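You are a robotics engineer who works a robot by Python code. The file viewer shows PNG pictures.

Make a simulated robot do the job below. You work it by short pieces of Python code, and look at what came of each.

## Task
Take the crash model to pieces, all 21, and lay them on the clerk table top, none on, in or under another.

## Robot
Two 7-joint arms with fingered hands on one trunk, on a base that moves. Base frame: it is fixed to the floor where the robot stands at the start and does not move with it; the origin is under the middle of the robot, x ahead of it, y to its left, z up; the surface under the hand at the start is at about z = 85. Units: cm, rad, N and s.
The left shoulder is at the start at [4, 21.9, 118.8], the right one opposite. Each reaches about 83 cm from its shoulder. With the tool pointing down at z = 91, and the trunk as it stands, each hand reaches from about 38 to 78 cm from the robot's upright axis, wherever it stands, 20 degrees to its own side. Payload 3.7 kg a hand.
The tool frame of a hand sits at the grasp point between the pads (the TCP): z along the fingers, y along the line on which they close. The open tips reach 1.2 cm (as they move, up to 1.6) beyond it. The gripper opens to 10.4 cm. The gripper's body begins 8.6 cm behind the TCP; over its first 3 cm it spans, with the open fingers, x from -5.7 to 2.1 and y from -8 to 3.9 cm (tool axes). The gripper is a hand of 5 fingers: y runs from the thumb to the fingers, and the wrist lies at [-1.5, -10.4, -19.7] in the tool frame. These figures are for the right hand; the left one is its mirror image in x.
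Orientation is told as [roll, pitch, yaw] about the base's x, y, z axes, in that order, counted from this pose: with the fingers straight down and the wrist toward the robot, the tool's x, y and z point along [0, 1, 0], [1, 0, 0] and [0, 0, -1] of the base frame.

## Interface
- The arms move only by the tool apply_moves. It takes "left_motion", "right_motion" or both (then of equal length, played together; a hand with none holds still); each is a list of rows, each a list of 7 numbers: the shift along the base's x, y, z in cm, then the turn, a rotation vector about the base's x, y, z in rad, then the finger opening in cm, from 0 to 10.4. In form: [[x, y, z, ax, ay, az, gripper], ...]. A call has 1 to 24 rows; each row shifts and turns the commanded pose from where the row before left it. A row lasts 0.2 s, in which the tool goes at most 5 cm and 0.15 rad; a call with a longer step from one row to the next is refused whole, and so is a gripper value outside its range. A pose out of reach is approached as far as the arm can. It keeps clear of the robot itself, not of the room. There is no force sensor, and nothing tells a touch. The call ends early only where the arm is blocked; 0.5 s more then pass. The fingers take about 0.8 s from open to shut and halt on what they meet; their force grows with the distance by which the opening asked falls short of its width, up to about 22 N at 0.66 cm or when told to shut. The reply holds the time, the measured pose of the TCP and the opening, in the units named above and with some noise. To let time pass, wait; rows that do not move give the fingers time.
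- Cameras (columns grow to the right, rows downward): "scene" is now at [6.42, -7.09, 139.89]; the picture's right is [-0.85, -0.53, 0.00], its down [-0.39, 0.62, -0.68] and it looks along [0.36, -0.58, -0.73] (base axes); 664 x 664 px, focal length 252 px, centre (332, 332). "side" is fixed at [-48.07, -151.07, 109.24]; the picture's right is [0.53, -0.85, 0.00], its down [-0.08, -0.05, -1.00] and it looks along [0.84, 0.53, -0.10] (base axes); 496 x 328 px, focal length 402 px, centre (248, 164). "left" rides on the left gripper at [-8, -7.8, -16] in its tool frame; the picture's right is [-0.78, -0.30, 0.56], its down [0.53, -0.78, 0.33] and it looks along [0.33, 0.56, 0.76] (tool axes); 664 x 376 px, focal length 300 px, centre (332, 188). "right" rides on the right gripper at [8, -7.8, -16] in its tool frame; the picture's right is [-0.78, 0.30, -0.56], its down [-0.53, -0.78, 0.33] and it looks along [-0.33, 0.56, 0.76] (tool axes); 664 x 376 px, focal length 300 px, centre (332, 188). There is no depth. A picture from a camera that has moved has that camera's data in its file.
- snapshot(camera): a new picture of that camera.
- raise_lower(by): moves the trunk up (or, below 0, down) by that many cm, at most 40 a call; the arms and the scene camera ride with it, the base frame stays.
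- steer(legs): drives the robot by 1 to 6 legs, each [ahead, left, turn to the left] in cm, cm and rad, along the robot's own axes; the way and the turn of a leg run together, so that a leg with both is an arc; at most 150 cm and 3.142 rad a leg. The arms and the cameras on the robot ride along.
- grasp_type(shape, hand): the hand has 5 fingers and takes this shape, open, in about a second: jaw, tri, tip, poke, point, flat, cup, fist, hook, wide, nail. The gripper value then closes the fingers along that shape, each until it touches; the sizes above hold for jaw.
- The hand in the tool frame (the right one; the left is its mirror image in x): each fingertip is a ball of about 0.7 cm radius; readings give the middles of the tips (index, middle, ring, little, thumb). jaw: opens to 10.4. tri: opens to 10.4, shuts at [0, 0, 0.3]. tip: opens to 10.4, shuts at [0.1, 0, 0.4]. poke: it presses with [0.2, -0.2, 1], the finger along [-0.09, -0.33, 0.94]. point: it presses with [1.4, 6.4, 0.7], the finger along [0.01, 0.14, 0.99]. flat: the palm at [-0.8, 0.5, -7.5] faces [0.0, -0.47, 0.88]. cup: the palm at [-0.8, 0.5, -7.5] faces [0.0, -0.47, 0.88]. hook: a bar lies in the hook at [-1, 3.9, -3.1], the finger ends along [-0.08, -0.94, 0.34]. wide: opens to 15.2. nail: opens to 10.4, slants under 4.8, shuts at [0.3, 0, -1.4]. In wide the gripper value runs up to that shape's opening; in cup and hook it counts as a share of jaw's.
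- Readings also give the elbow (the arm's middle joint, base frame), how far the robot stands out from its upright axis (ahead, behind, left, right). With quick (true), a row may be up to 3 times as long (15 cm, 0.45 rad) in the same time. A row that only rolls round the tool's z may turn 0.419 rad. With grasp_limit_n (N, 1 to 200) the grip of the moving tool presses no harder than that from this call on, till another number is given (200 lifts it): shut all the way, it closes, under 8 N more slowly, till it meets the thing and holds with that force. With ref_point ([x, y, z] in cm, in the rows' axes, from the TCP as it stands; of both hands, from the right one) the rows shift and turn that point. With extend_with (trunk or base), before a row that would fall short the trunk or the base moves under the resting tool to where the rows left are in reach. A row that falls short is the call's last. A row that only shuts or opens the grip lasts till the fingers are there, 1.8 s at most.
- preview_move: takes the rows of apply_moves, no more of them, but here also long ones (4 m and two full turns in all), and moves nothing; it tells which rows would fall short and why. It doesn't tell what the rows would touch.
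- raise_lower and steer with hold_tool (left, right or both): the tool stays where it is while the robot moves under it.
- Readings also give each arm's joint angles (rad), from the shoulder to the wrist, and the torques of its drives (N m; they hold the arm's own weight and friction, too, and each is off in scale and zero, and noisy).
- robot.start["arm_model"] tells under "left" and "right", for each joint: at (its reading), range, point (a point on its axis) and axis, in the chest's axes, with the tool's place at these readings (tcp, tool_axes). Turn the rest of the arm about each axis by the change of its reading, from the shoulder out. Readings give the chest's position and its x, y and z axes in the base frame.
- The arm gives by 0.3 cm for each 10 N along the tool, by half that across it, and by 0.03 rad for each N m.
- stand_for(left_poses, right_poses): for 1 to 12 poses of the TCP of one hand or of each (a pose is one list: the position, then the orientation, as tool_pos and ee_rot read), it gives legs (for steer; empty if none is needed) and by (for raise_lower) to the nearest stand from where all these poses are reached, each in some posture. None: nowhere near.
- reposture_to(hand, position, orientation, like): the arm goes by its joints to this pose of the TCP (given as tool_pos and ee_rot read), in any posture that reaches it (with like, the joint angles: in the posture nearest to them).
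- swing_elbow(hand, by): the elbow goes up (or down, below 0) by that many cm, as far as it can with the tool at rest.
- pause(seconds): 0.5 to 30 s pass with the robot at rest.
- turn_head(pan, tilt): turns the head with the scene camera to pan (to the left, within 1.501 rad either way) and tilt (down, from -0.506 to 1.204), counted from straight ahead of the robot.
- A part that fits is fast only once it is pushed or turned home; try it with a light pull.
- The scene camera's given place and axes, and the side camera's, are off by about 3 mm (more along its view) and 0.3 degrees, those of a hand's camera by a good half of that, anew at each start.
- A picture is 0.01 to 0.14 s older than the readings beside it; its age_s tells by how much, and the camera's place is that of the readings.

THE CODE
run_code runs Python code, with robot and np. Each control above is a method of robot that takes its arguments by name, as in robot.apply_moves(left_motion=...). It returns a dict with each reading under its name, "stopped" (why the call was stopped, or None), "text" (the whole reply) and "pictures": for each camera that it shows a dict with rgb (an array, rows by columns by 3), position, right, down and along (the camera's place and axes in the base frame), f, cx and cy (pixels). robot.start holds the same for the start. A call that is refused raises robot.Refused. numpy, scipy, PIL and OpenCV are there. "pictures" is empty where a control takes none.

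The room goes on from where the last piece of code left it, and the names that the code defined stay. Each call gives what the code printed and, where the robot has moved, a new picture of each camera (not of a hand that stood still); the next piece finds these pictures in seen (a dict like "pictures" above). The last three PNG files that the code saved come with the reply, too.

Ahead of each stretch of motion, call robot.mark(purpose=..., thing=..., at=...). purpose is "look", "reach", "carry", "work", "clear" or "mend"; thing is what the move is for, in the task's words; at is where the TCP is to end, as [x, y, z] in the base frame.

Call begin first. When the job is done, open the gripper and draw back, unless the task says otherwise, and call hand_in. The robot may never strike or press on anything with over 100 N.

Request:
begin()

```text
The code runs in /workdir/runs/start0.
time_s: 0.0
left_tool_pos: [45.63, -7.18, 109.53]
left_ee_rot: [0.002, 0.003, 0.0]
left_opening: 10.35
left_shape: jaw
left_fingertips: [[-0.57, 5.81, 0.25], [1.11, 5.88, 0.37], [2.82, 6.01, -0.08], [4.34, 5.76, -1.87], [0.02, -5.89, 0.15]]
left_joint angles: [1.852, 0.124, -1.522, 1.73, 1.213, -1.628, 1.587]
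left_joint torques: [9.61, 1.16, 6.45, -1.42, -1.05, -0.1, 0.03]
left_elbow: [34.3, 23.97, 127.68]
right_tool_pos: [31.81, -40.41, 110.68]
right_ee_rot: [0.002, 0.002, 0.001]
right_opening: 10.37
right_shape: jaw
right_fingertips: [[0.61, 5.72, 0.33], [-1.02, 5.81, 0.42], [-2.75, 5.88, 0.05], [-4.26, 5.71, -1.94], [0.02, -5.95, 0.16]]
right_joint angles: [0.202, 1.086, 0.705, 2.3, 1.361, -2.007, 0.412]
right_joint torques: [5.33, 11.66, 4.22, 0.8, -0.2, 0.9, 0.19]
right_elbow: [8.12, -50.64, 105.54]
trunk travel left (down, up): [-42.5, 4.6]
robot x, y, heading: [0.29, 0.22, 0.005]
stands out: [53.2, 32.6, 28.6, 58.1]
chest position: [0.21, -0.25, 118.75]
chest axes: [[1.0, 0.0, -0.0015], [0.0, 1.0, 0.0021], [0.0015, -0.0021, 1.0]]
head pan, tilt: [-1.016, 0.817]
at 0 s; pictures: scene, right, left, side
```

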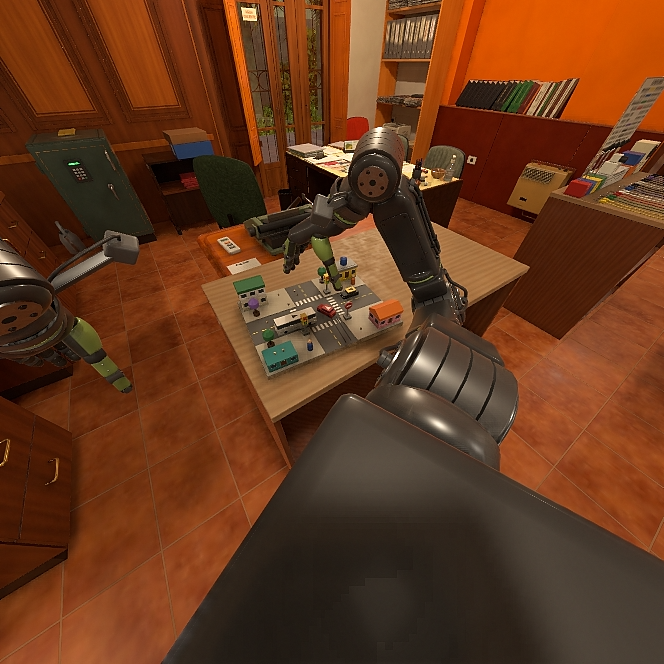

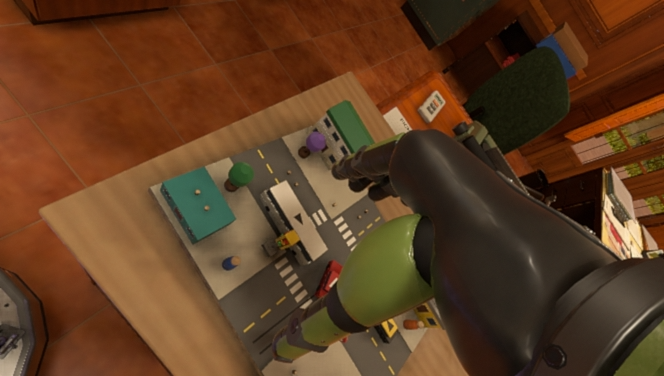

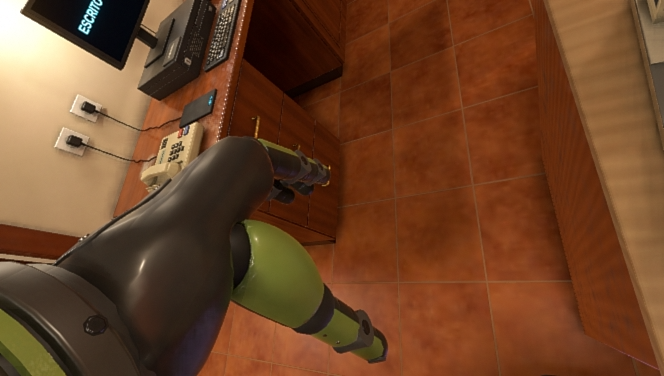

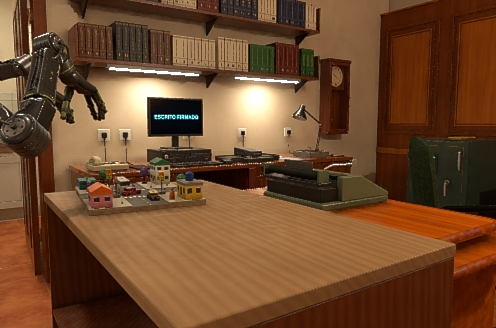

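```python
from PIL import Image
import cv2, os
print(robot.start.keys())
print(robot.start['arm_model'])
P=robot.start['pictures']
def crop(pic,box,scale,name):
    im=Image.fromarray(pic['rgb']).crop(box)
    im=im.resize((int(im.width*scale),int(im.height*scale)),Image.LANCZOS); im.save(name)
for k,v in P.items(): print(k,{a:b for a,b in v.items() if a!='rgb'})
crop(P['scene'],(210,230,430,400),5,'a.png')
crop(P['right'],(130,80,460,376),3.5,'b.png')
crop(P['side'],(50,140,250,240),6,'c.png')
```

```text
dict_keys(['stopped', 'text', 'time_s', 'left_tool_pos', 'left_ee_rot', 'left_opening', 'left_shape', 'left_fingertips', 'left_joint angles', 'left_joint torques', 'left_elbow', 'right_tool_pos', 'right_ee_rot', 'right_opening', 'right_shape', 'right_fingertips', 'right_joint angles', 'right_joint torques', 'right_elbow', 'trunk travel left (down, up)', 'robot x, y, heading', 'stands out', 'chest position', 'chest axes', 'head pan, tilt', 'pictures', 'arm_model'])
{'left': {'at': [1.85214, 0.12339, -1.5214, 1.72927, 1.21335, -1.62822, 1.5872], 'range': [[-1.15192, 2.96706], [-0.40143, 2.56563], [-2.56563, 2.56563], [0.03491, 2.51327], [-2.86234, 2.86234], [-2.00713, 2.00713], [-3.00197, 3.00197]], 'point': [[3.82, 15.32, 0.03], [3.82, 22.17, 0.02], [12.89, 23.35, 2.65], [34.26, 24.11, 8.96], [35.73, 14.69, 9.9], [34.78, -5.19, 10.68], [38.1, -5.2, 6.3]], 'axis': [[0.0, -1.0, 0.0021], [-0.2792, 0.0021, 0.9602], [-0.953, -0.1236, -0.2768], [0.2847, -0.051, -0.9573], [0.0475, 0.9981, -0.0391], [-0.7974, 0.0143, -0.6033], [-0.6034, 0.0025, 0.7975]], 'slides': [False, False, False, False, False, False, False], 'tcp': [45.26, -6.75, -9.02], 'tool_axes': [[-0.0002, 1.0, -0.0033], [1.0, 0.0002, 0.0019], [0.0019, -0.0033, -1.0]]}, 'right': {'at': [0.20228, 1.08472, 0.70459, 2.30034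, 1.36101, -2.00765, 0.41207], 'range': [[-1.15192, 2.96706], [-0.40143, 2.56563], [-2.56563, 2.56563], [0.03491, 2.51327], [-2.86234, 2.86234], [-2.00713, 2.00713], [-3.00197, 3.00197]], 'point': [[3.82, -14.81, 0.1], [3.82, -21.66, 0.11], [4.72, -30.08, -4.22], [8.08, -50.34, -12.91], [12.87, -48.63, -4.79], [20.97, -41.35, 11.88], [24.29, -41.37, 7.49]], 'axis': [[0.0, -1.0, 0.0021], [-0.9793, -0.0004, -0.2024], [0.0945, -0.8852, -0.4556], [-0.7706, -0.3548, 0.5295], [0.4068, 0.3656, 0.8371], [0.3194, -0.9155, 0.2446], [0.6034, -0.0025, -0.7975]], 'slides': [False, False, False, False, False, False, False], 'tcp': [31.45, -39.92, -7.83], 'tool_axes': [[0.0, 1.0, -0.0032], [1.0, 0.0, 0.002], [0.002, -0.0032, -1.0]]}}
scene {'position': array([  6.42,  -7.09, 139.89]), 'right': array([-8.501e-01, -5.266e-01,  2.000e-04]), 'down': array([-0.3851,  0.6216, -0.6822]), 'along': array([ 0.3591, -0.58  , -0.7312]), 'f': 251.9, 'cx': 332.0, 'cy': 332.0, 'age_s': 0.032}
right {'position': array([ 23.82, -32.42, 126.53]), 'right': array([ 0.2977, -0.7771,  0.5546]), 'down': array([-0.7771, -0.5346, -0.332 ]), 'along': array([ 0.5544, -0.3322, -0.763 ]), 'f': 299.5, 'cx': 332.0, 'cy': 188.0, 'age_s': 0.044}
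left {'position': array([ 37.68, -15.29, 125.51]), 'right': array([-0.2963, -0.7756, -0.5573]), 'down': array([-0.7764,  0.5355, -0.3324]), 'along': array([ 0.5563,  0.3342, -0.7609]), 'f': 299.5, 'cx': 332.0, 'cy': 188.0, 'age_s': 0.04}
side {'position': array([ -48.07, -151.07,  109.24]), 'right': array([ 0.5295, -0.8483,  0.    ]), 'down': array([-0.0835, -0.0521, -0.9951]), 'along': array([ 0.8442,  0.5269, -0.0984]), 'f': 402.5, 'cx': 248.0, 'cy': 164.0, 'age_s': 0.107}
at 0 s; pictures: a.png, b.png, c.png
```

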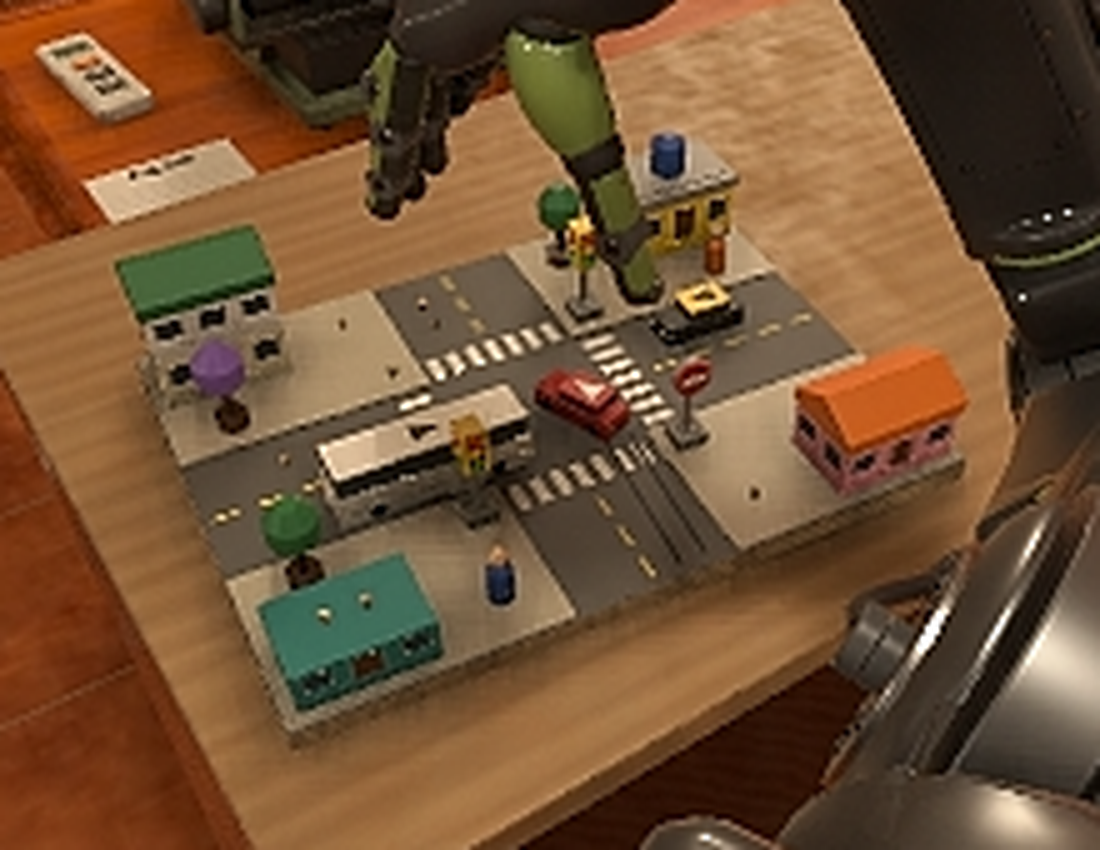

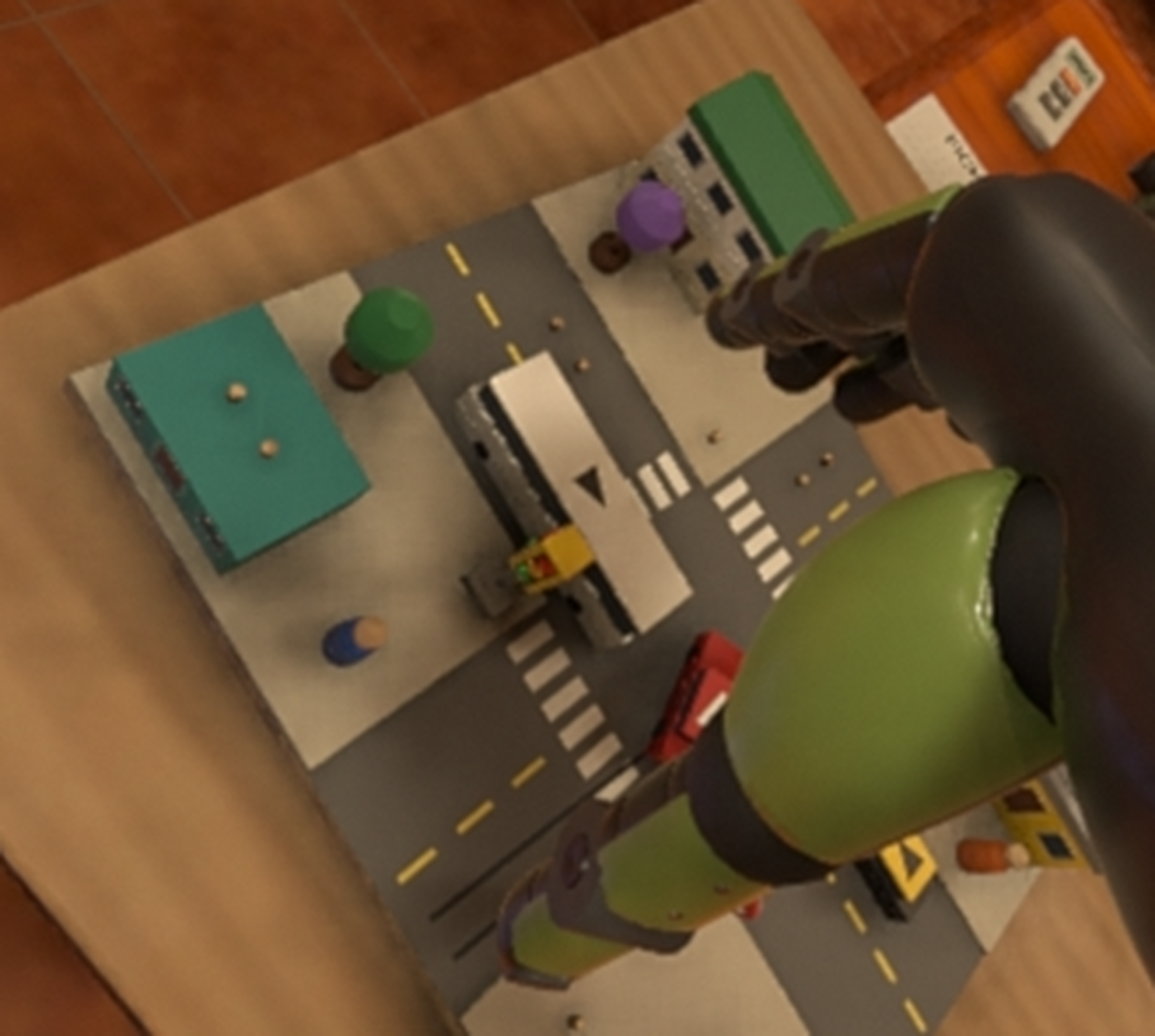

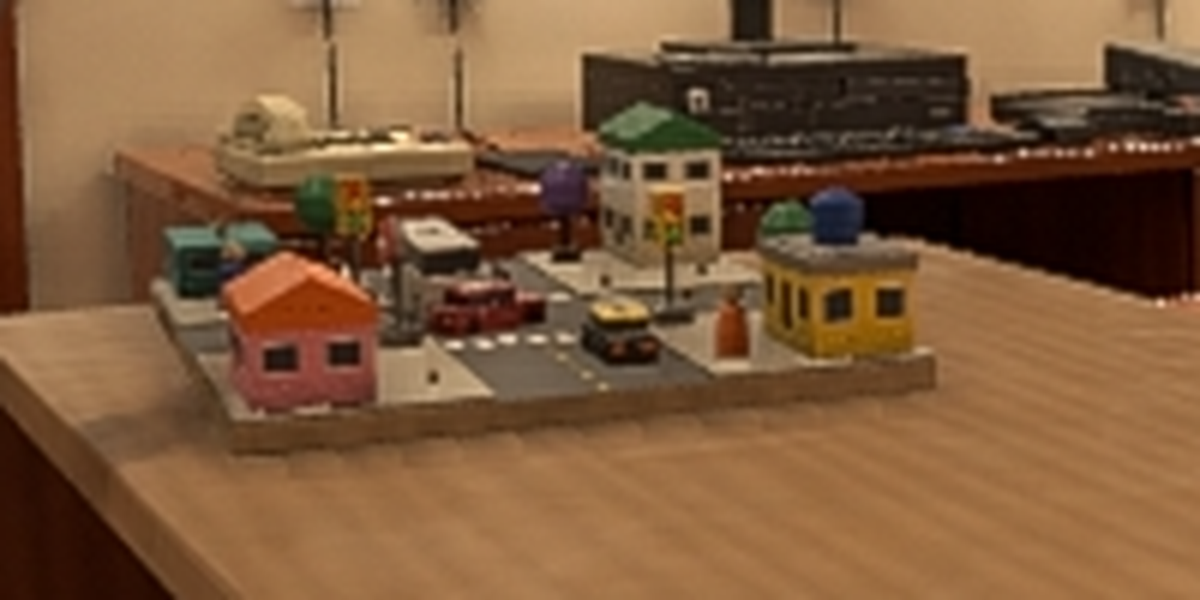

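```python
def ray(p,u,v):
    d=p['along']+p['right']*(u-p['cx'])/p['f']+p['down']*(v-p['cy'])/p['f']
    return d/np.linalg.norm(d)
def onz(p,u,v,z):
    d=ray(p,u,v); t=(z-p['position'][2])/d[2]; return p['position']+t*d
def proj(p,X):
    X=np.asarray(X,float)-p['position']; 
    z=X@p['along']
    return np.stack([p['cx']+p['f']*(X@p['right'])/z,p['cy']+p['f']*(X@p['down'])/z],-1)
def tri(obs):
    A=np.zeros((3,3));b=np.zeros(3)
    for p,u,v in obs:
        d=ray(p,u,v);M=np.eye(3)-np.outer(d,d);A+=M;b+=M@p['position']
    X=np.linalg.solve(A,b)
    return X,[np.round(proj(p,X)-[u,v],1) for p,u,v in obs]
def avg(cam,n=8):
    ps=[robot.snapshot(camera=cam)['pictures'][cam] for i in range(n)]
    q=dict(ps[0]); q['rgb']=np.mean([p['rgb'].astype(float) for p in ps],0).round().astype(np.uint8)
    for k in ['position','right','down','along']: q[k]=np.mean([p[k] for p in ps],0)
    return q
np.set_printoptions(precision=2,suppress=True,linewidth=150)
S0=avg('scene');R0=avg('right');D0=avg('side')
sc=P['scene']
for n,(u,v) in dict(a=(202,285),b=(273,421),c=(529,267),d=(434,223)).items(): print(n,onz(S0,u,v,85))
for n,(u,v) in dict(a=(44,193),b=(157,328),c=(456,245),d=(200,180)).items(): print(n,onz(D0,u,v,85))
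print(tri([(S0,202,285),(R0,351,71)]))
print(tri([(S0,273,421),(R0,39,210),(D0,44,193)]))
print(tri([(S0,529,267),(D0,175,328)]))
crop(S0,(180,180,560,460),3.2,'a.png')
crop(D0,(0,100,496,328),2.6,'b.png')
crop(D0,(70,150,215,220),9,'c.png')
```

```text
a [ 85.45 -45.64  85.  ]
b [ 30.25 -20.47  85.  ]
c [ -13.99 -121.04   85.  ]
d [  29.28 -140.84   85.  ]
a [ 33.13 -15.25  85.  ]
b [ -14.85 -117.52   85.  ]
c [  41.29 -144.74   85.  ]
d [ 88.58 -41.08  85.  ]
(array([ 81.47, -43.76,  87.48]), [array([0.4, 0.6]), array([ 0.7, -0.8])])
(array([ 30.04, -20.4 ,  85.82]), [array([-0.1, -0.8]), array([-2.1,  0.1]), array([-0. ,  0.3])])
(array([ -13.96, -119.82,   85.42]), [array([0.3, 0.5]), array([ 1.6, -1.5])])
at 0 s; pictures: a.png, b.png, c.png
```

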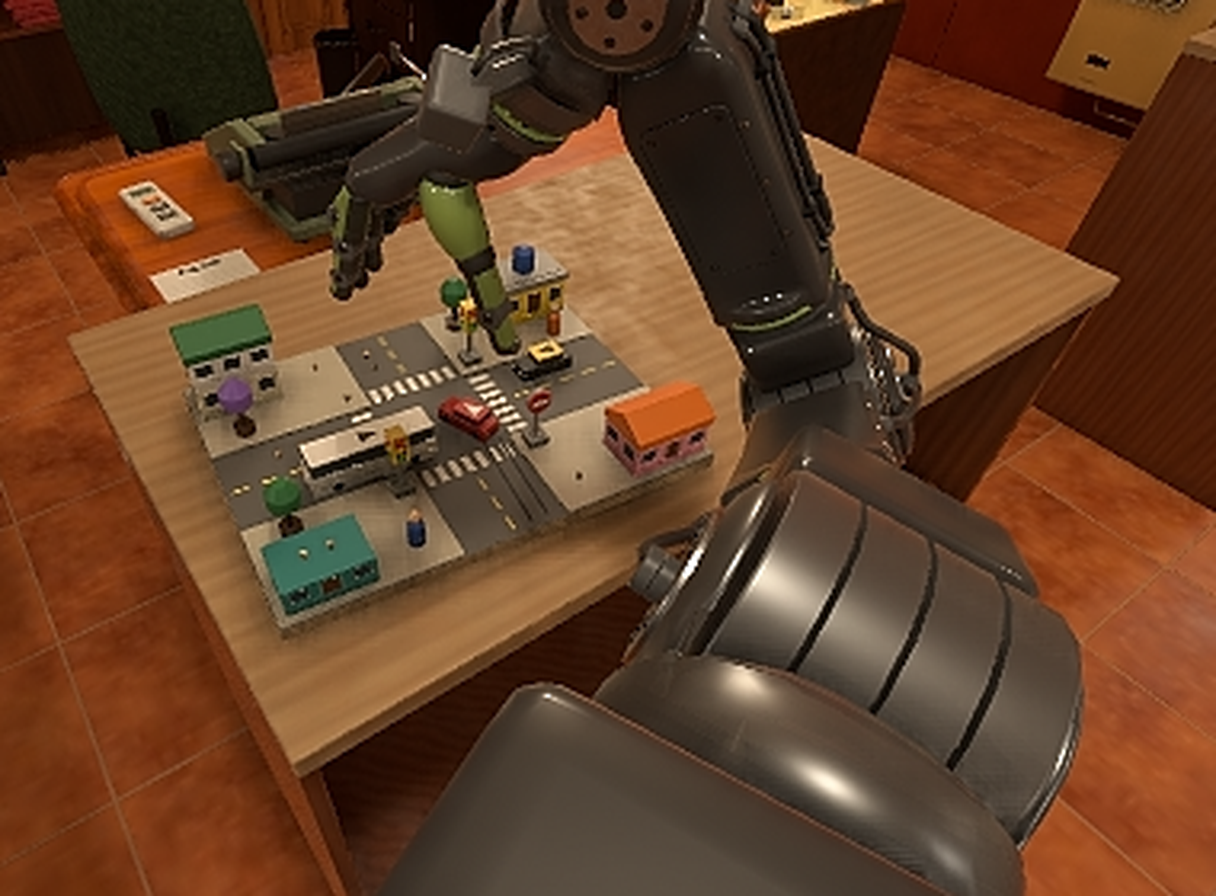

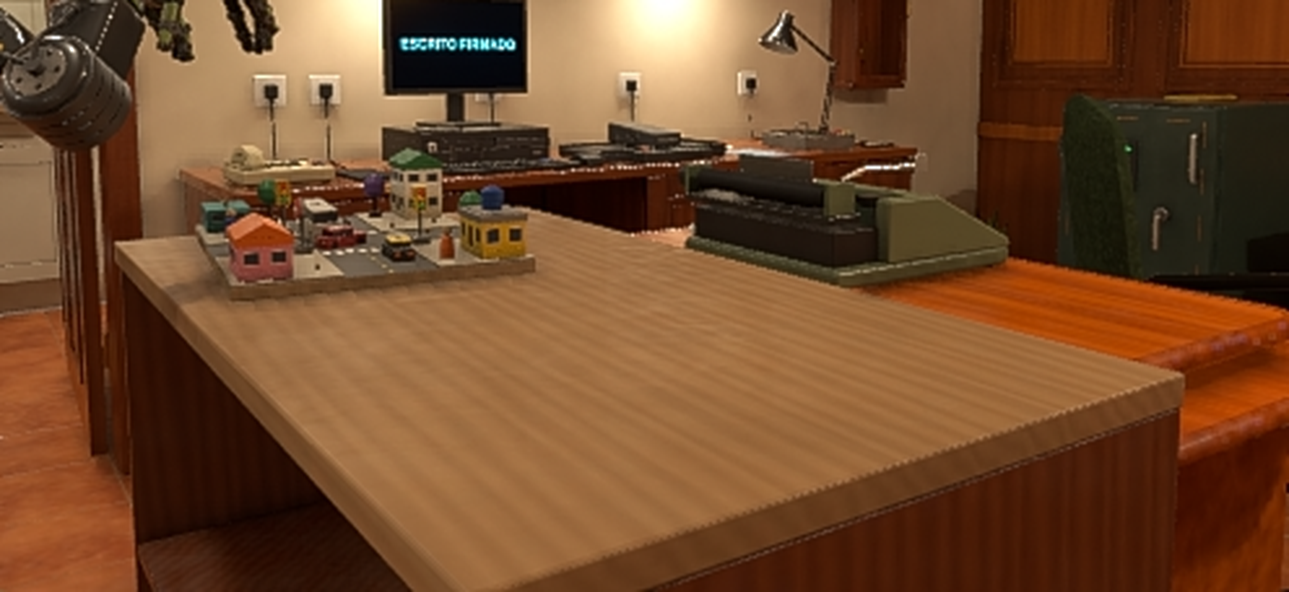

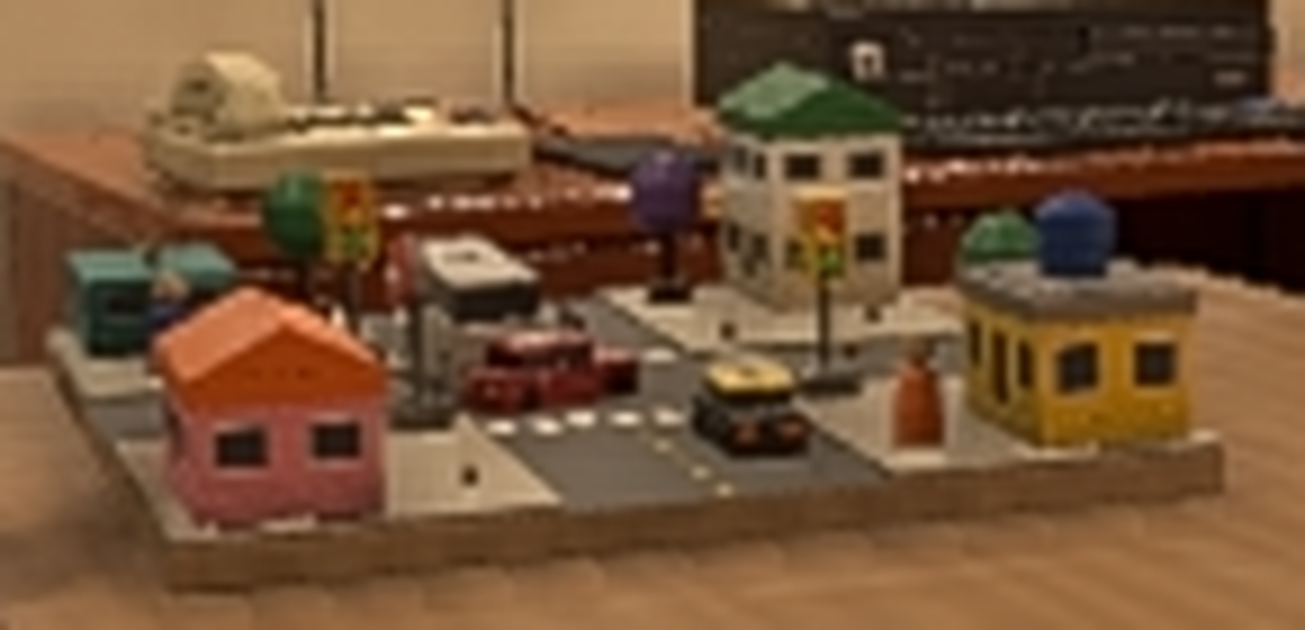

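```python
def grid(pic,box,scale,name,step=10,pts=None):
    from PIL import ImageDraw
    x0,y0,x1,y1=box
    im=Image.fromarray(pic['rgb']).crop(box).resize((int((x1-x0)*scale),int((y1-y0)*scale)),Image.BICUBIC)
    d=ImageDraw.Draw(im)
    for x in range((x0//step+1)*step,x1,step):
        X=(x-x0)*scale; d.line([(X,0),(X,8)],fill=(0,255,255)); d.text((X+2,8),str(x),fill=(0,255,255))
        for y in range((y0//step+1)*step,y1,step):
            Y=(y-y0)*scale; d.point([(X,Y),(X+1,Y),(X,Y+1),(X-1,Y),(X,Y-1)],fill=(0,255,255))
    for y in range((y0//step+1)*step,y1,step):
        Y=(y-y0)*scale; d.line([(0,Y),(8,Y)],fill=(0,255,255)); d.text((10,Y-5),str(y),fill=(0,255,255))
    if pts is not None:
        for q in pts:
            u,v=proj(pic,q); X=(u-x0)*scale;Y=(v-y0)*scale
            d.ellipse([X-3,Y-3,X+3,Y+3],outline=(255,0,255))
    im.save(name)
grid(S0,(225,250,415,390),7,'a.png')
grid(R0,(140,90,340,300),6,'b.png',20)
grid(D0,(70,150,215,220),9,'c.png')
```

```text
at 0 s; pictures: a.png, b.png, c.png
```

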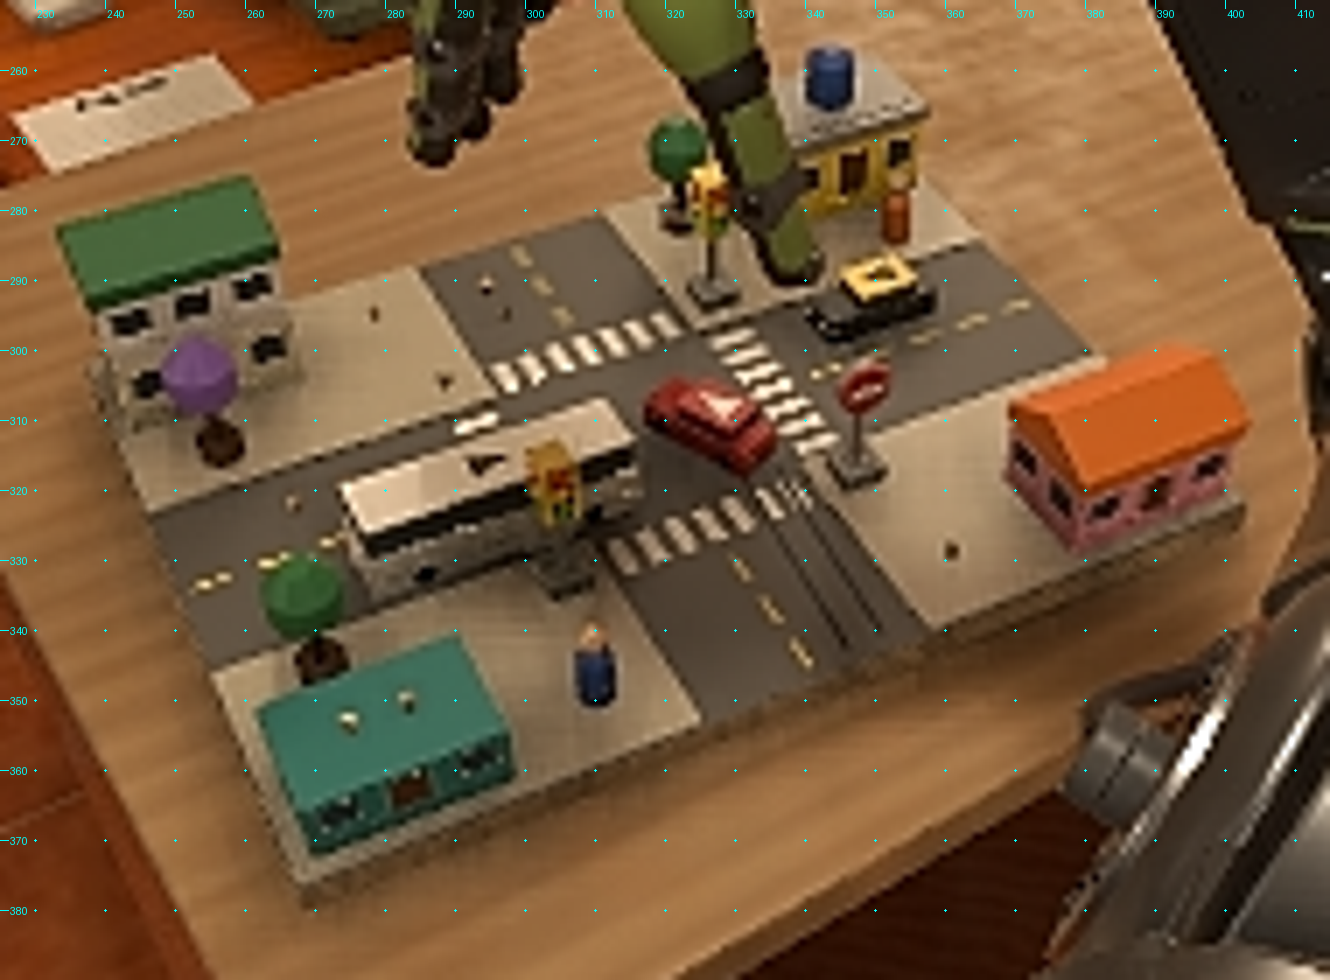

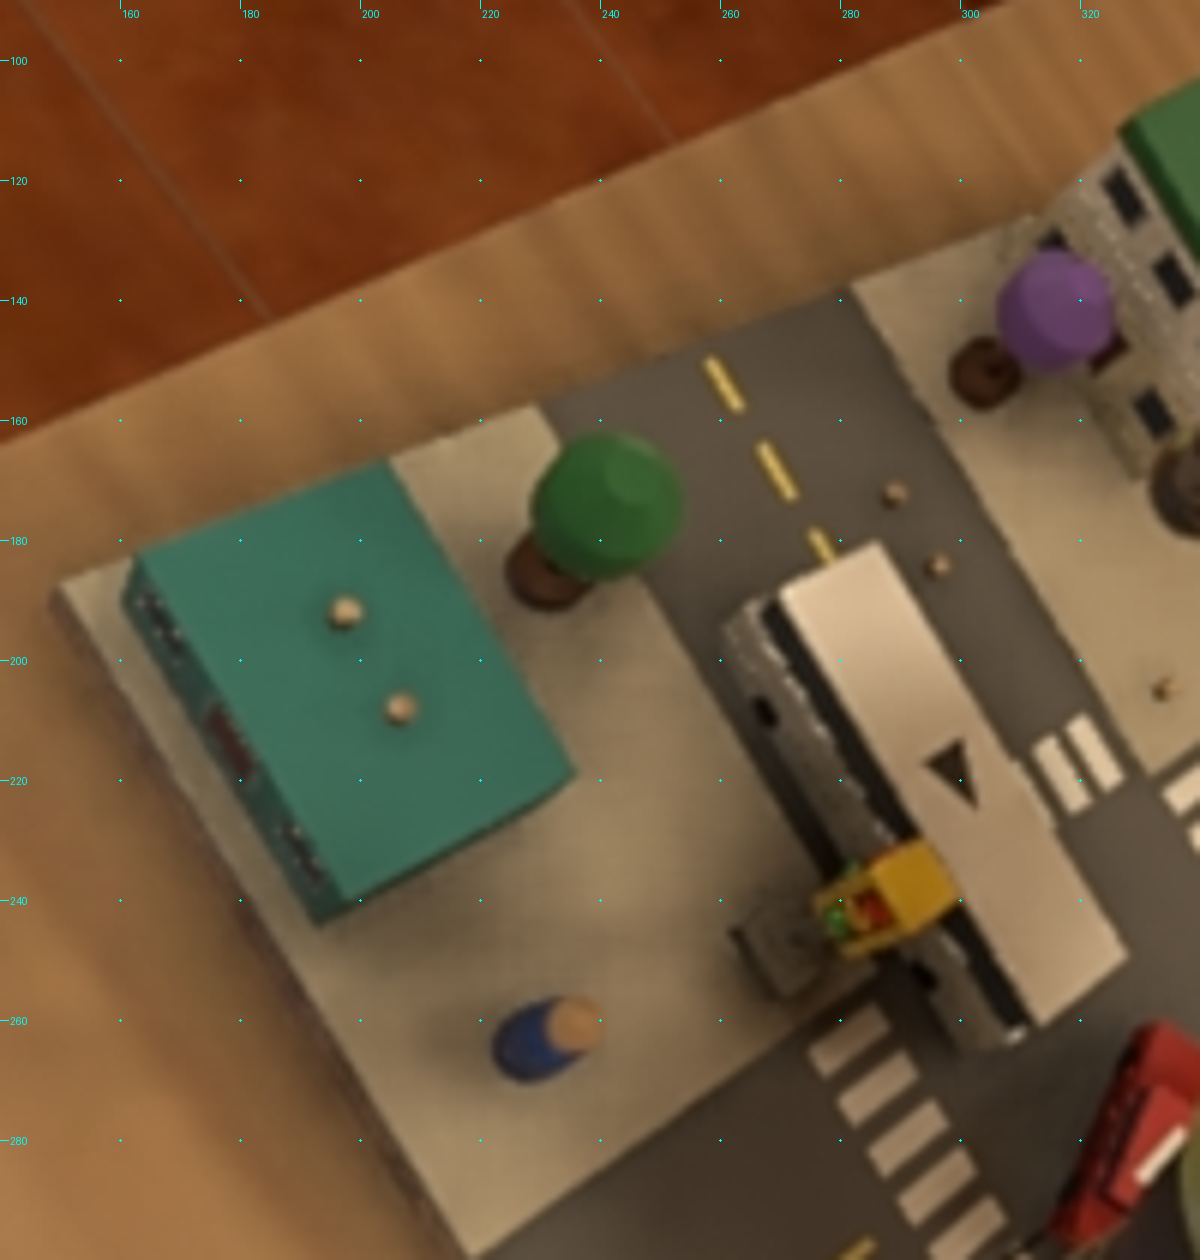

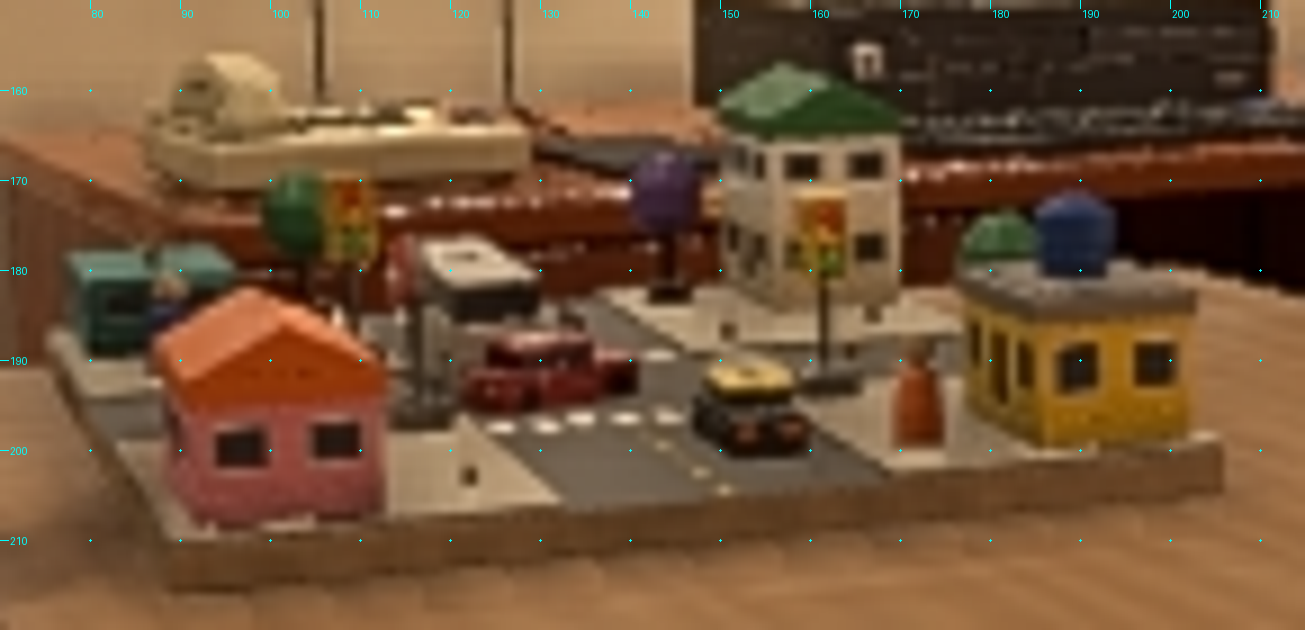

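```python
s=lambda X,Y:(S0,225+X/7,250+Y/7)
r=lambda X,Y:(R0,140+X/6,90+Y/6)
d=lambda X,Y:(D0,70+X/9,150+Y/9)
T={
'nearleft':[s(302,880),r(58,585),d(48,330)],
'nearright':[s(1243,500),d(167,543)],
'w1':[s(213,675),r(537,404)],
'w2':[s(150,511),r(850,284),d(597,291)],
'w3':[s(700,717),r(472,1256),d(85,400)],
'w4':[s(1104,356),d(562,505)],
'w5':[s(981,238),d(892,475)],
'w6':[s(500,395),r(1150,772)],
'tealA':[s(257,710),r(142,553),d(68,256)],
'tealB':[s(452,637),r(576,771)],
'tealC':[s(512,735),r(346,903)],
'peg1':[s(349,720),r(345,610)],
'peg2':[s(406,698),r(400,708)],
'treeG':[s(302,594),r(607,505),d(305,212)],
'treeP':[s(198,375),r(1055,310),d(665,193)],
'tl1':[s(550,458),r(912,885),d(349,180)],
'figB':[s(593,636),r(574,1025),d(170,290)],
'busA':[s(340,483),r(876,541),],
'busB':[s(365,535),r(778,590),],
'busC':[s(637,440),r(1042,1024),d(452,291)],
'busD':[s(606,398),r(1128,955),d(537,287)],
'tl2':[s(708,170),d(822,192)],
'tank':[s(830,57),d(1075,198)],
'figO':[s(897,175),d(918,352)],
'stop':[s(864,388),d(403,270)],
'treeG2':[s(678,148),d(1003,250)],
'taxi':[s(880,275),d(749,372)],
'red':[s(718,404),d(540,338)],
'pinkridgeR':[s(1192,347),d(262,292)],
'pinkridgeL':[s(1062,398),d(243,287)],
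'greenridgeR':[s(255,187),d(812,78)],
'greenridgeL':[s(64,243),d(785,62)],
}
for k,o in T.items():
    X,e=tri(o); print(k,X,np.array(e).ravel())
```

```text
nearleft [ 37.15 -27.58  87.91] [ 0.4  1.3  2.1 -0.6  0.1 -0.5]
nearright [ 16.41 -63.02  87.49] [ 0.4  0.9  0.9 -0.7]
w1 [ 46.13 -32.85  88.28] [ 0.5  0.2  0.3 -1. ]
w2 [ 54.9  -38.04  87.85] [ 0.   0.8  2.1 -0.5 -0.4  0.1]
w3 [ 29.38 -40.95  87.65] [ 0.5  1.5  1.6 -0.7  0.5 -0.7]
w4 [ 25.46 -68.82  87.5 ] [ 0.1  0.1  0.1 -0.1]
w5 [ 34.25 -73.83  87.51] [ 0.1  0.3  0.3 -0.3]
w6 [ 45.79 -50.29  89.6 ] [0. 0. 0. 0.]
tealA [ 38.02 -29.07  92.  ] [ 5.1  9.7  9.8 -6.5  2.4 -4. ]
tealB [ 37.72 -37.34  91.24] [ 0.6  0.1  0.1 -1.2]
tealC [ 33.31 -34.95  91.07] [ 0.3  0.   0.  -0.6]
peg1 [ 37.94 -32.02  91.94] [ 0.5  0.2  0.2 -1.1]
peg2 [ 36.81 -33.8   92.01] [ 0.7  0.2  0.2 -1.5]
treeG [ 42.9  -35.27  92.23] [ 0.5  0.9  2.4 -1.4 -0.4 -0. ]
treeP [ 54.79 -42.27  92.17] [ 0.4  0.9  2.1 -1.1 -0.3  0.1]
tl1 [ 37.97 -44.02  94.47] [ 0.2  0.8  2.3 -1.1 -0.4 -0. ]
figB [ 33.44 -40.02  90.84] [ 0.3  1.2  2.2 -0.8 -0.  -0.4]
busA [ 45.43 -40.43  92.53] [ 0.6  0.3  0.3 -1.2]
busB [ 43.22 -39.1   92.06] [ 0.4  0.2  0.1 -0.8]
busC [ 38.03 -49.46  90.96] [-0.   1.1  1.7  0.1  0.1 -0.4]
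busD [ 40.58 -50.95  90.92] [ 0.   1.1  1.5 -0.   0.2 -0.4]
tl2 [ 42.94 -62.66  94.79] [ 0.1  0.4  0.2 -0.3]
tank [ 43.1  -73.66  95.06] [-0.  -0.4 -0.2  0.3]
figO [ 37.98 -71.7   90.83] [ 0.2  0.9  0.7 -0.9]
stop [ 30.92 -55.51  92.9 ] [ 0.   0.1  0.1 -0.1]
treeG2 [ 47.37 -66.74  92.36] [-0.1 -0.4 -0.2  0.3]
taxi [ 35.83 -66.09  89.75] [ 0.   0.   0.  -0.1]
red [ 37.39 -54.61  89.71] [ 0.   0.1  0.1 -0.1]
pinkridgeR [ 20.   -62.9   94.28] [ 0.4  1.   0.9 -0.8]
pinkridgeL [ 23.25 -57.89  93.7 ] [ 0.5  1.3  1.1 -1. ]
greenridgeR [ 56.57 -48.94  97.06] [ 0.   0.2  0.1 -0.1]
greenridgeL [ 61.28 -42.56  96.8 ] [-0.3 -1.1 -0.4  0.7]
at 0 s; pictures: none, as the robot has not moved
```

```python
from scipy.spatial.transform import Rotation as Rot
from scipy.optimize import least_squares
AM=robot.start['arm_model']
R_DOWN=np.array([[0,1,0],[1,0,0],[0,0,-1.]]).T
def Rz(a): return Rot.from_rotvec([0,0,a]).as_matrix()
def toolR(rpy): return Rot.from_euler('xyz',rpy).as_matrix()@R_DOWN
def rodr(ax,a):
    K=np.array([[0,-ax[2],ax[1]],[ax[2],0,-ax[0]],[-ax[1],ax[0],0]])
    return np.eye(3)+np.sin(a)*K+(1-np.cos(a))*K@K
def fk(hand,q,full=False):
    m=AM[hand];R=np.eye(3);t=np.zeros(3);pts=[];axs=[]
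    for i in range(7):
        ax=np.array(m['axis'][i]);ax=ax/np.linalg.norm(ax);p=np.array(m['point'][i])
        pts.append(R@p+t);axs.append(R@ax)
        Ri=rodr(ax,q[i]-m['at'][i]); t=t+R@(p-Ri@p); R=R@Ri
    X=R@np.array(m['tcp'])+t; Rt=R@np.array(m['tool_axes']).T
    return (X,Rt,np.array(pts),np.array(axs)) if full else (X,Rt)
def ik(hand,X,Rt,q0=None,it=80):
    m=AM[hand];rg=np.array(m['range']);q=np.array(m['at'] if q0 is None else q0,float)
    for k in range(it):
        x,R,pts,axs=fk(hand,q,True)
        e=np.r_[X-x,20*Rot.from_matrix(Rt@R.T).as_rotvec()]
        if np.linalg.norm(e)<0.02: break
        J=np.vstack([np.cross(axs,x-pts).T,20*axs.T])
        for _ in range(3):
            dq=J.T@np.linalg.solve(J@J.T+4*np.eye(6),e)
            bad=((q<=rg[:,0]+0.051)&(dq<0))|((q>=rg[:,1]-0.051)&(dq>0))
            if not bad.any(): break
            J[:,bad]=0
        dq*=min(1,0.3/np.abs(dq).max())
        q=np.clip(q+dq,rg[:,0]+0.05,rg[:,1]-0.05)
    return q,np.linalg.norm(e),pts
U=np.array([0.914,-0.405,0]);V=np.array([0.405,0.914,0])
def UV(u,v,z): return u*U+v*V+[0,0,z]
PY=-0.529
goals={'teal':([37.3,-33,89],PY),'white':([58.8,-45.8,89],PY),'groof':([58.8,-45.8,101],PY),'yellow':([43,-73.6,89],PY),'pink':([21.6,-60.4,89],PY),'pinkhi':([21.6,-60.4,102],PY),
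 'p1':(UV(42,-60,88),PY),'p1h':(UV(42,-60,102),PY),'p2':(UV(72,-62,88),PY),'p3':(UV(42,-90,88),PY-0.3),'p4':(UV(68,-88,88),PY-0.2)}
for (u,v,h) in [(3,-30,-0.417),(3,-35,-0.417),(3,-35,-0.2),(3,-30,-0.2),(3,-35,0),(3,-30,0),(3,-40,0)]:
    B=UV(u,v,118.75);out=[]
    for k,(X,yaw) in goals.items():
        q,e,pts=ik('right',Rz(-h)@(np.array(X)-B),Rz(-h)@toolR([0,0,yaw]),q0=[0.8,0.6,0.5,1.5,1.0,-1.5,0.4])
        out.append(f"{k}:{e:.1f}/{q[3]:.1f}")
    print(u,v,h,' '.join(out))
```

```text
3 -30 -0.417 teal:0.0/1.5 white:3.2/0.4 groof:2.6/0.4 yellow:0.0/1.2 pink:0.0/2.3 pinkhi:0.0/2.3 p1:0.0/2.3 p1h:0.0/2.4 p2:0.0/0.9 p3:0.0/1.6 p4:0.9/0.1
3 -35 -0.417 teal:0.0/1.2 white:5.6/0.4 groof:4.9/0.5 yellow:0.0/1.2 pink:0.0/2.2 pinkhi:0.0/2.3 p1:0.0/2.4 p1h:0.0/2.4 p2:0.0/1.0 p3:0.0/1.8 p4:0.0/0.6
3 -35 -0.2 teal:0.0/1.4 white:1.6/0.1 groof:0.9/0.1 yellow:0.0/1.4 pink:0.0/2.4 pinkhi:0.1/2.5 p1:0.6/2.5 p1h:2.3/2.5 p2:0.0/1.3 p3:0.0/1.9 p4:0.0/0.9
3 -30 -0.2 teal:0.0/1.6 white:0.0/0.4 groof:0.0/0.6 yellow:0.0/1.5 pink:0.0/2.4 pinkhi:1.0/2.5 p1:0.0/2.4 p1h:1.1/2.5 p2:0.0/1.2 p3:0.0/1.7 p4:0.0/0.6
3 -35 0 teal:0.0/1.6 white:0.0/0.7 groof:0.0/0.8 yellow:0.0/1.6 pink:1.8/2.5 pinkhi:3.0/2.5 p1:2.7/2.5 p1h:4.2/2.5 p2:0.0/1.4 p3:0.0/1.9 p4:0.0/1.1
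3 -30 0 teal:0.0/1.8 white:0.0/0.9 groof:0.0/1.0 yellow:0.0/1.6 pink:2.6/2.5 pinkhi:3.7/2.5 p1:0.9/2.5 p1h:2.6/2.5 p2:0.0/1.4 p3:0.0/1.7 p4:0.0/0.8
3 -40 0 teal:0.0/1.4 white:0.7/0.1 groof:0.1/0.1 yellow:0.0/1.6 pink:0.2/2.5 pinkhi:1.6/2.5 p1:3.8/2.5 p1h:5.1/2.5 p2:0.0/1.5 p3:0.0/2.1 p4:0.0/1.2
at 0 s; pictures: none, as the robot has not moved
```

```python
for z in (10,20,30,40): print(z,[onz(R0,u,v,z) for u,v in [(5,268),(35,300),(47,340),(35,372)]])
L0=avg('left')
for z in (10,20,30,40): print(z,[onz(L0,u,v,z) for u,v in [(565,375)]])
print('floor corner',onz(L0,586,330,0),onz(S0,291,467,0))
grid(R0,(0,200,160,376),5,'a.png',20)
grid(L0,(464,200,664,376),5,'b.png',20)
goals={'teal':([37.3,-33,89],PY),'white':([58.8,-45.8,89],PY),'groof':([58.8,-45.8,101],PY),'yellow':([43,-73.6,89],PY),'pink':([21.6,-60.4,89],PY),'pinkhi':([21.6,-60.4,100],PY),
 'p1':(UV(43,-60,88),PY),'p1h':(UV(43,-60,100),PY),'p2':(UV(72,-62,88),PY),'p3':(UV(43,-95,88),PY-0.5),'p4':(UV(64,-88,88),PY-0.3)}
for (u,v,h) in [(3,-25,-0.417),(5,-25,-0.417),(3,-22,-0.417),(3,-25,-0.3),(5,-27,-0.35),(6,-28,-0.417)]:
    B=UV(u,v,118.75);out=[]
    for k,(X,yaw) in goals.items():
        q,e,pts=ik('right',Rz(-h)@(np.array(X)-B),Rz(-h)@toolR([0,0,yaw]),q0=[0.8,0.6,0.5,1.5,1.0,-1.5,0.4])
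        out.append(f"{k}:{e:.1f}/{q[3]:.1f}")
    print(u,v,h,' '.join(out))
```

```text
10 [array([25.56, -2.56, 10.  ]), array([ 21.27, -13.08,  10.  ]), array([ 13.98, -21.56,  10.  ]), array([  7.06, -23.97,  10.  ])]
20 [array([25.41, -5.12, 20.  ]), array([ 21.49, -14.74,  20.  ]), array([ 14.82, -22.49,  20.  ]), array([  8.49, -24.7 ,  20.  ])]
30 [array([25.26, -7.68, 30.  ]), array([ 21.71, -16.4 ,  30.  ]), array([ 15.67, -23.43,  30.  ]), array([  9.93, -25.42,  30.  ])]
40 [array([ 25.11, -10.24,  40.  ]), array([ 21.93, -18.06,  40.  ]), array([ 16.51, -24.36,  40.  ]), array([ 11.37, -26.15,  40.  ])]
10 [array([24.58, -9.92, 10.  ])]
20 [array([ 25.72, -10.39,  20.  ])]
30 [array([ 26.85, -10.85,  30.  ])]
40 [array([ 27.98, -11.32,  40.  ])]
floor corner [ 31.99 -21.58   0.  ] [ 43.54 -27.64   0.  ]
3 -25 -0.417 teal:0.0/1.6 white:1.2/0.2 groof:0.6/0.3 yellow:0.0/1.2 pink:0.0/2.3 pinkhi:0.0/2.4 p1:0.0/2.2 p1h:0.0/2.3 p2:0.0/0.8 p3:0.0/1.2 p4:0.5/0.1
5 -25 -0.417 teal:0.0/1.7 white:0.0/0.3 groof:0.0/0.5 yellow:0.0/1.3 pink:0.0/2.4 pinkhi:0.0/2.4 p1:0.0/2.3 p1h:0.0/2.3 p2:0.0/1.0 p3:0.0/1.3 p4:0.0/0.5
3 -22 -0.417 teal:0.0/1.7 white:0.2/0.2 groof:0.0/0.4 yellow:0.0/1.2 pink:0.0/2.3 pinkhi:0.0/2.4 p1:0.0/2.2 p1h:0.0/2.2 p2:0.0/0.7 p3:0.0/1.0 p4:4.0/0.2
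3 -25 -0.3 teal:0.0/1.7 white:0.0/0.5 groof:0.0/0.6 yellow:0.0/1.3 pink:0.0/2.4 pinkhi:0.0/2.5 p1:0.0/2.3 p1h:0.0/2.4 p2:0.0/1.0 p3:0.0/1.3 p4:0.0/0.5
5 -27 -0.35 teal:0.0/1.7 white:0.0/0.4 groof:0.0/0.6 yellow:0.0/1.4 pink:0.0/2.4 pinkhi:0.5/2.5 p1:0.0/2.3 p1h:0.0/2.4 p2:0.0/1.1 p3:0.0/1.4 p4:0.0/0.8
6 -28 -0.417 teal:0.0/1.6 white:0.6/0.4 groof:0.1/0.4 yellow:0.0/1.4 pink:0.0/2.4 pinkhi:0.1/2.5 p1:0.0/2.3 p1h:0.0/2.4 p2:0.0/1.1 p3:0.0/1.5 p4:0.0/0.8
at 0 s; pictures: a.png, b.png
```

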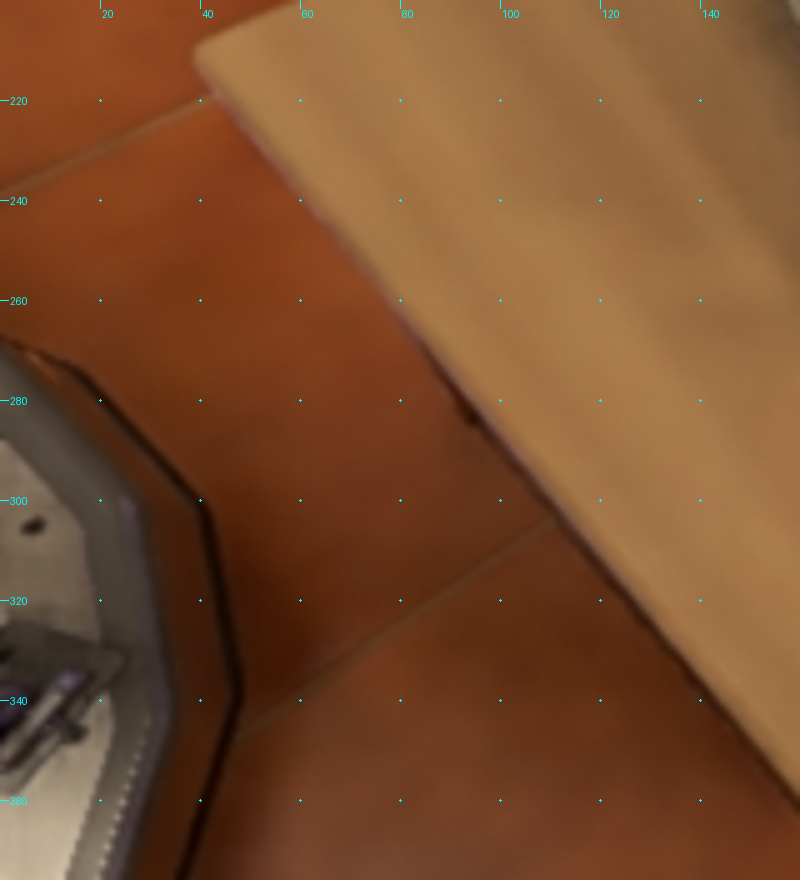

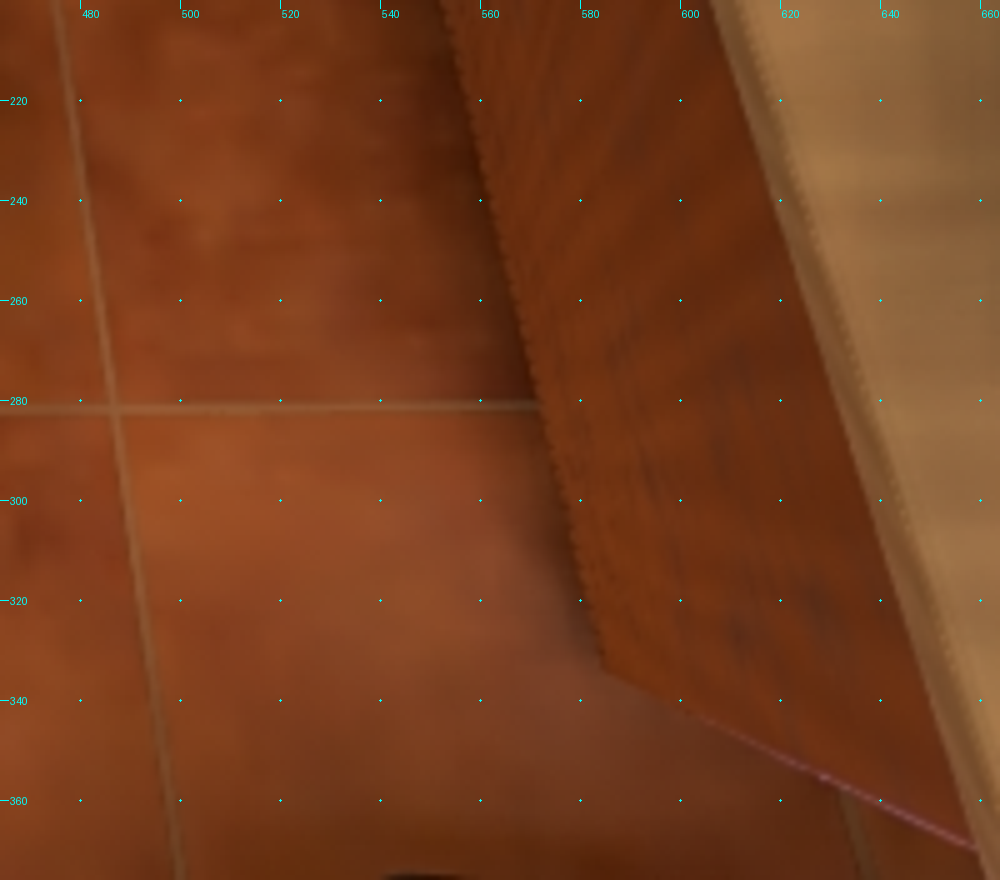

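```python
print([onz(S0,u,v,0) for u,v in [(663,570),(500,470),(663,350),(520,400)]])
def st(r):
    print(r.get('stopped'),'t',r['time_s'],'R',r['right_tool_pos'],r['right_ee_rot'],r['right_opening'],'L',r['left_tool_pos'],r['left_ee_rot'],r['left_opening'])
th=-0.33;dd=UV(3.5,-25,0)
leg=Rz(-th/2)@dd/np.sinc(th/2/np.pi)
robot.mark(purpose='reach',thing='crash model',at=list(dd+Rz(th)@[31.8,-40.4,110.7]))
r=robot.steer(legs=[[leg[0],leg[1],th]]);print(r['text'])
r=robot.turn_head(pan=-0.4,tilt=0.85);st(r)
```

```text
[array([-107.67,  -76.72,    0.  ]), array([-46.61, -81.88,   0.  ]), array([-134.51, -227.33,    0.  ]), array([ -51.56, -130.17,    0.  ])]
time_s: 2.7
left_tool_pos: [33.55, -46.23, 109.43]
left_ee_rot: [0.003, 0.003, -0.335]
left_opening: 10.35
left_shape: jaw
left_fingertips: [[-0.57, 5.81, 0.25], [1.11, 5.88, 0.37], [2.82, 6.01, -0.08], [4.34, 5.76, -1.87], [0.02, -5.89, 0.15]]
left_joint angles: [1.852, 0.124, -1.522, 1.73, 1.215, -1.628, 1.587]
left_joint torques: [9.37, 1.64, 6.13, -0.41, -1.09, 0.09, 0.05]
left_elbow: [33.4, -13.15, 127.84]
right_tool_pos: [9.72, -73.21, 110.66]
right_ee_rot: [0.003, 0.001, -0.338]
right_opening: 10.37
right_shape: jaw
right_fingertips: [[0.61, 5.72, 0.33], [-1.02, 5.81, 0.42], [-2.75, 5.88, 0.05], [-4.26, 5.71, -1.94], [0.02, -5.95, 0.16]]
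right_joint angles: [0.202, 1.086, 0.703, 2.299, 1.361, -2.007, 0.414]
right_joint torques: [5.83, 12.08, 3.98, 1.14, -0.08, 0.97, 0.26]
right_elbow: [-15.95, -74.96, 105.74]
trunk travel left (down, up): [-42.5, 4.6]
robot x, y, heading: [-7.21, -24.49, -0.334]
stands out: [53.2, 32.6, 28.6, 58.2]
chest position: [-6.73, -24.85, 118.86]
chest axes: [[0.9442, -0.3294, -0.0015], [0.3294, 0.9442, 0.0025], [0.0005, -0.0029, 1.0]]
head pan, tilt: [-1.016, 0.817]
None t 4.1 R [9.73, -73.18, 110.68] [0.002, 0.001, -0.336] 10.37 L [33.56, -46.19, 109.42] [0.003, 0.003, -0.335] 10.35
at 4 s; pictures: scene, right, left, side
```

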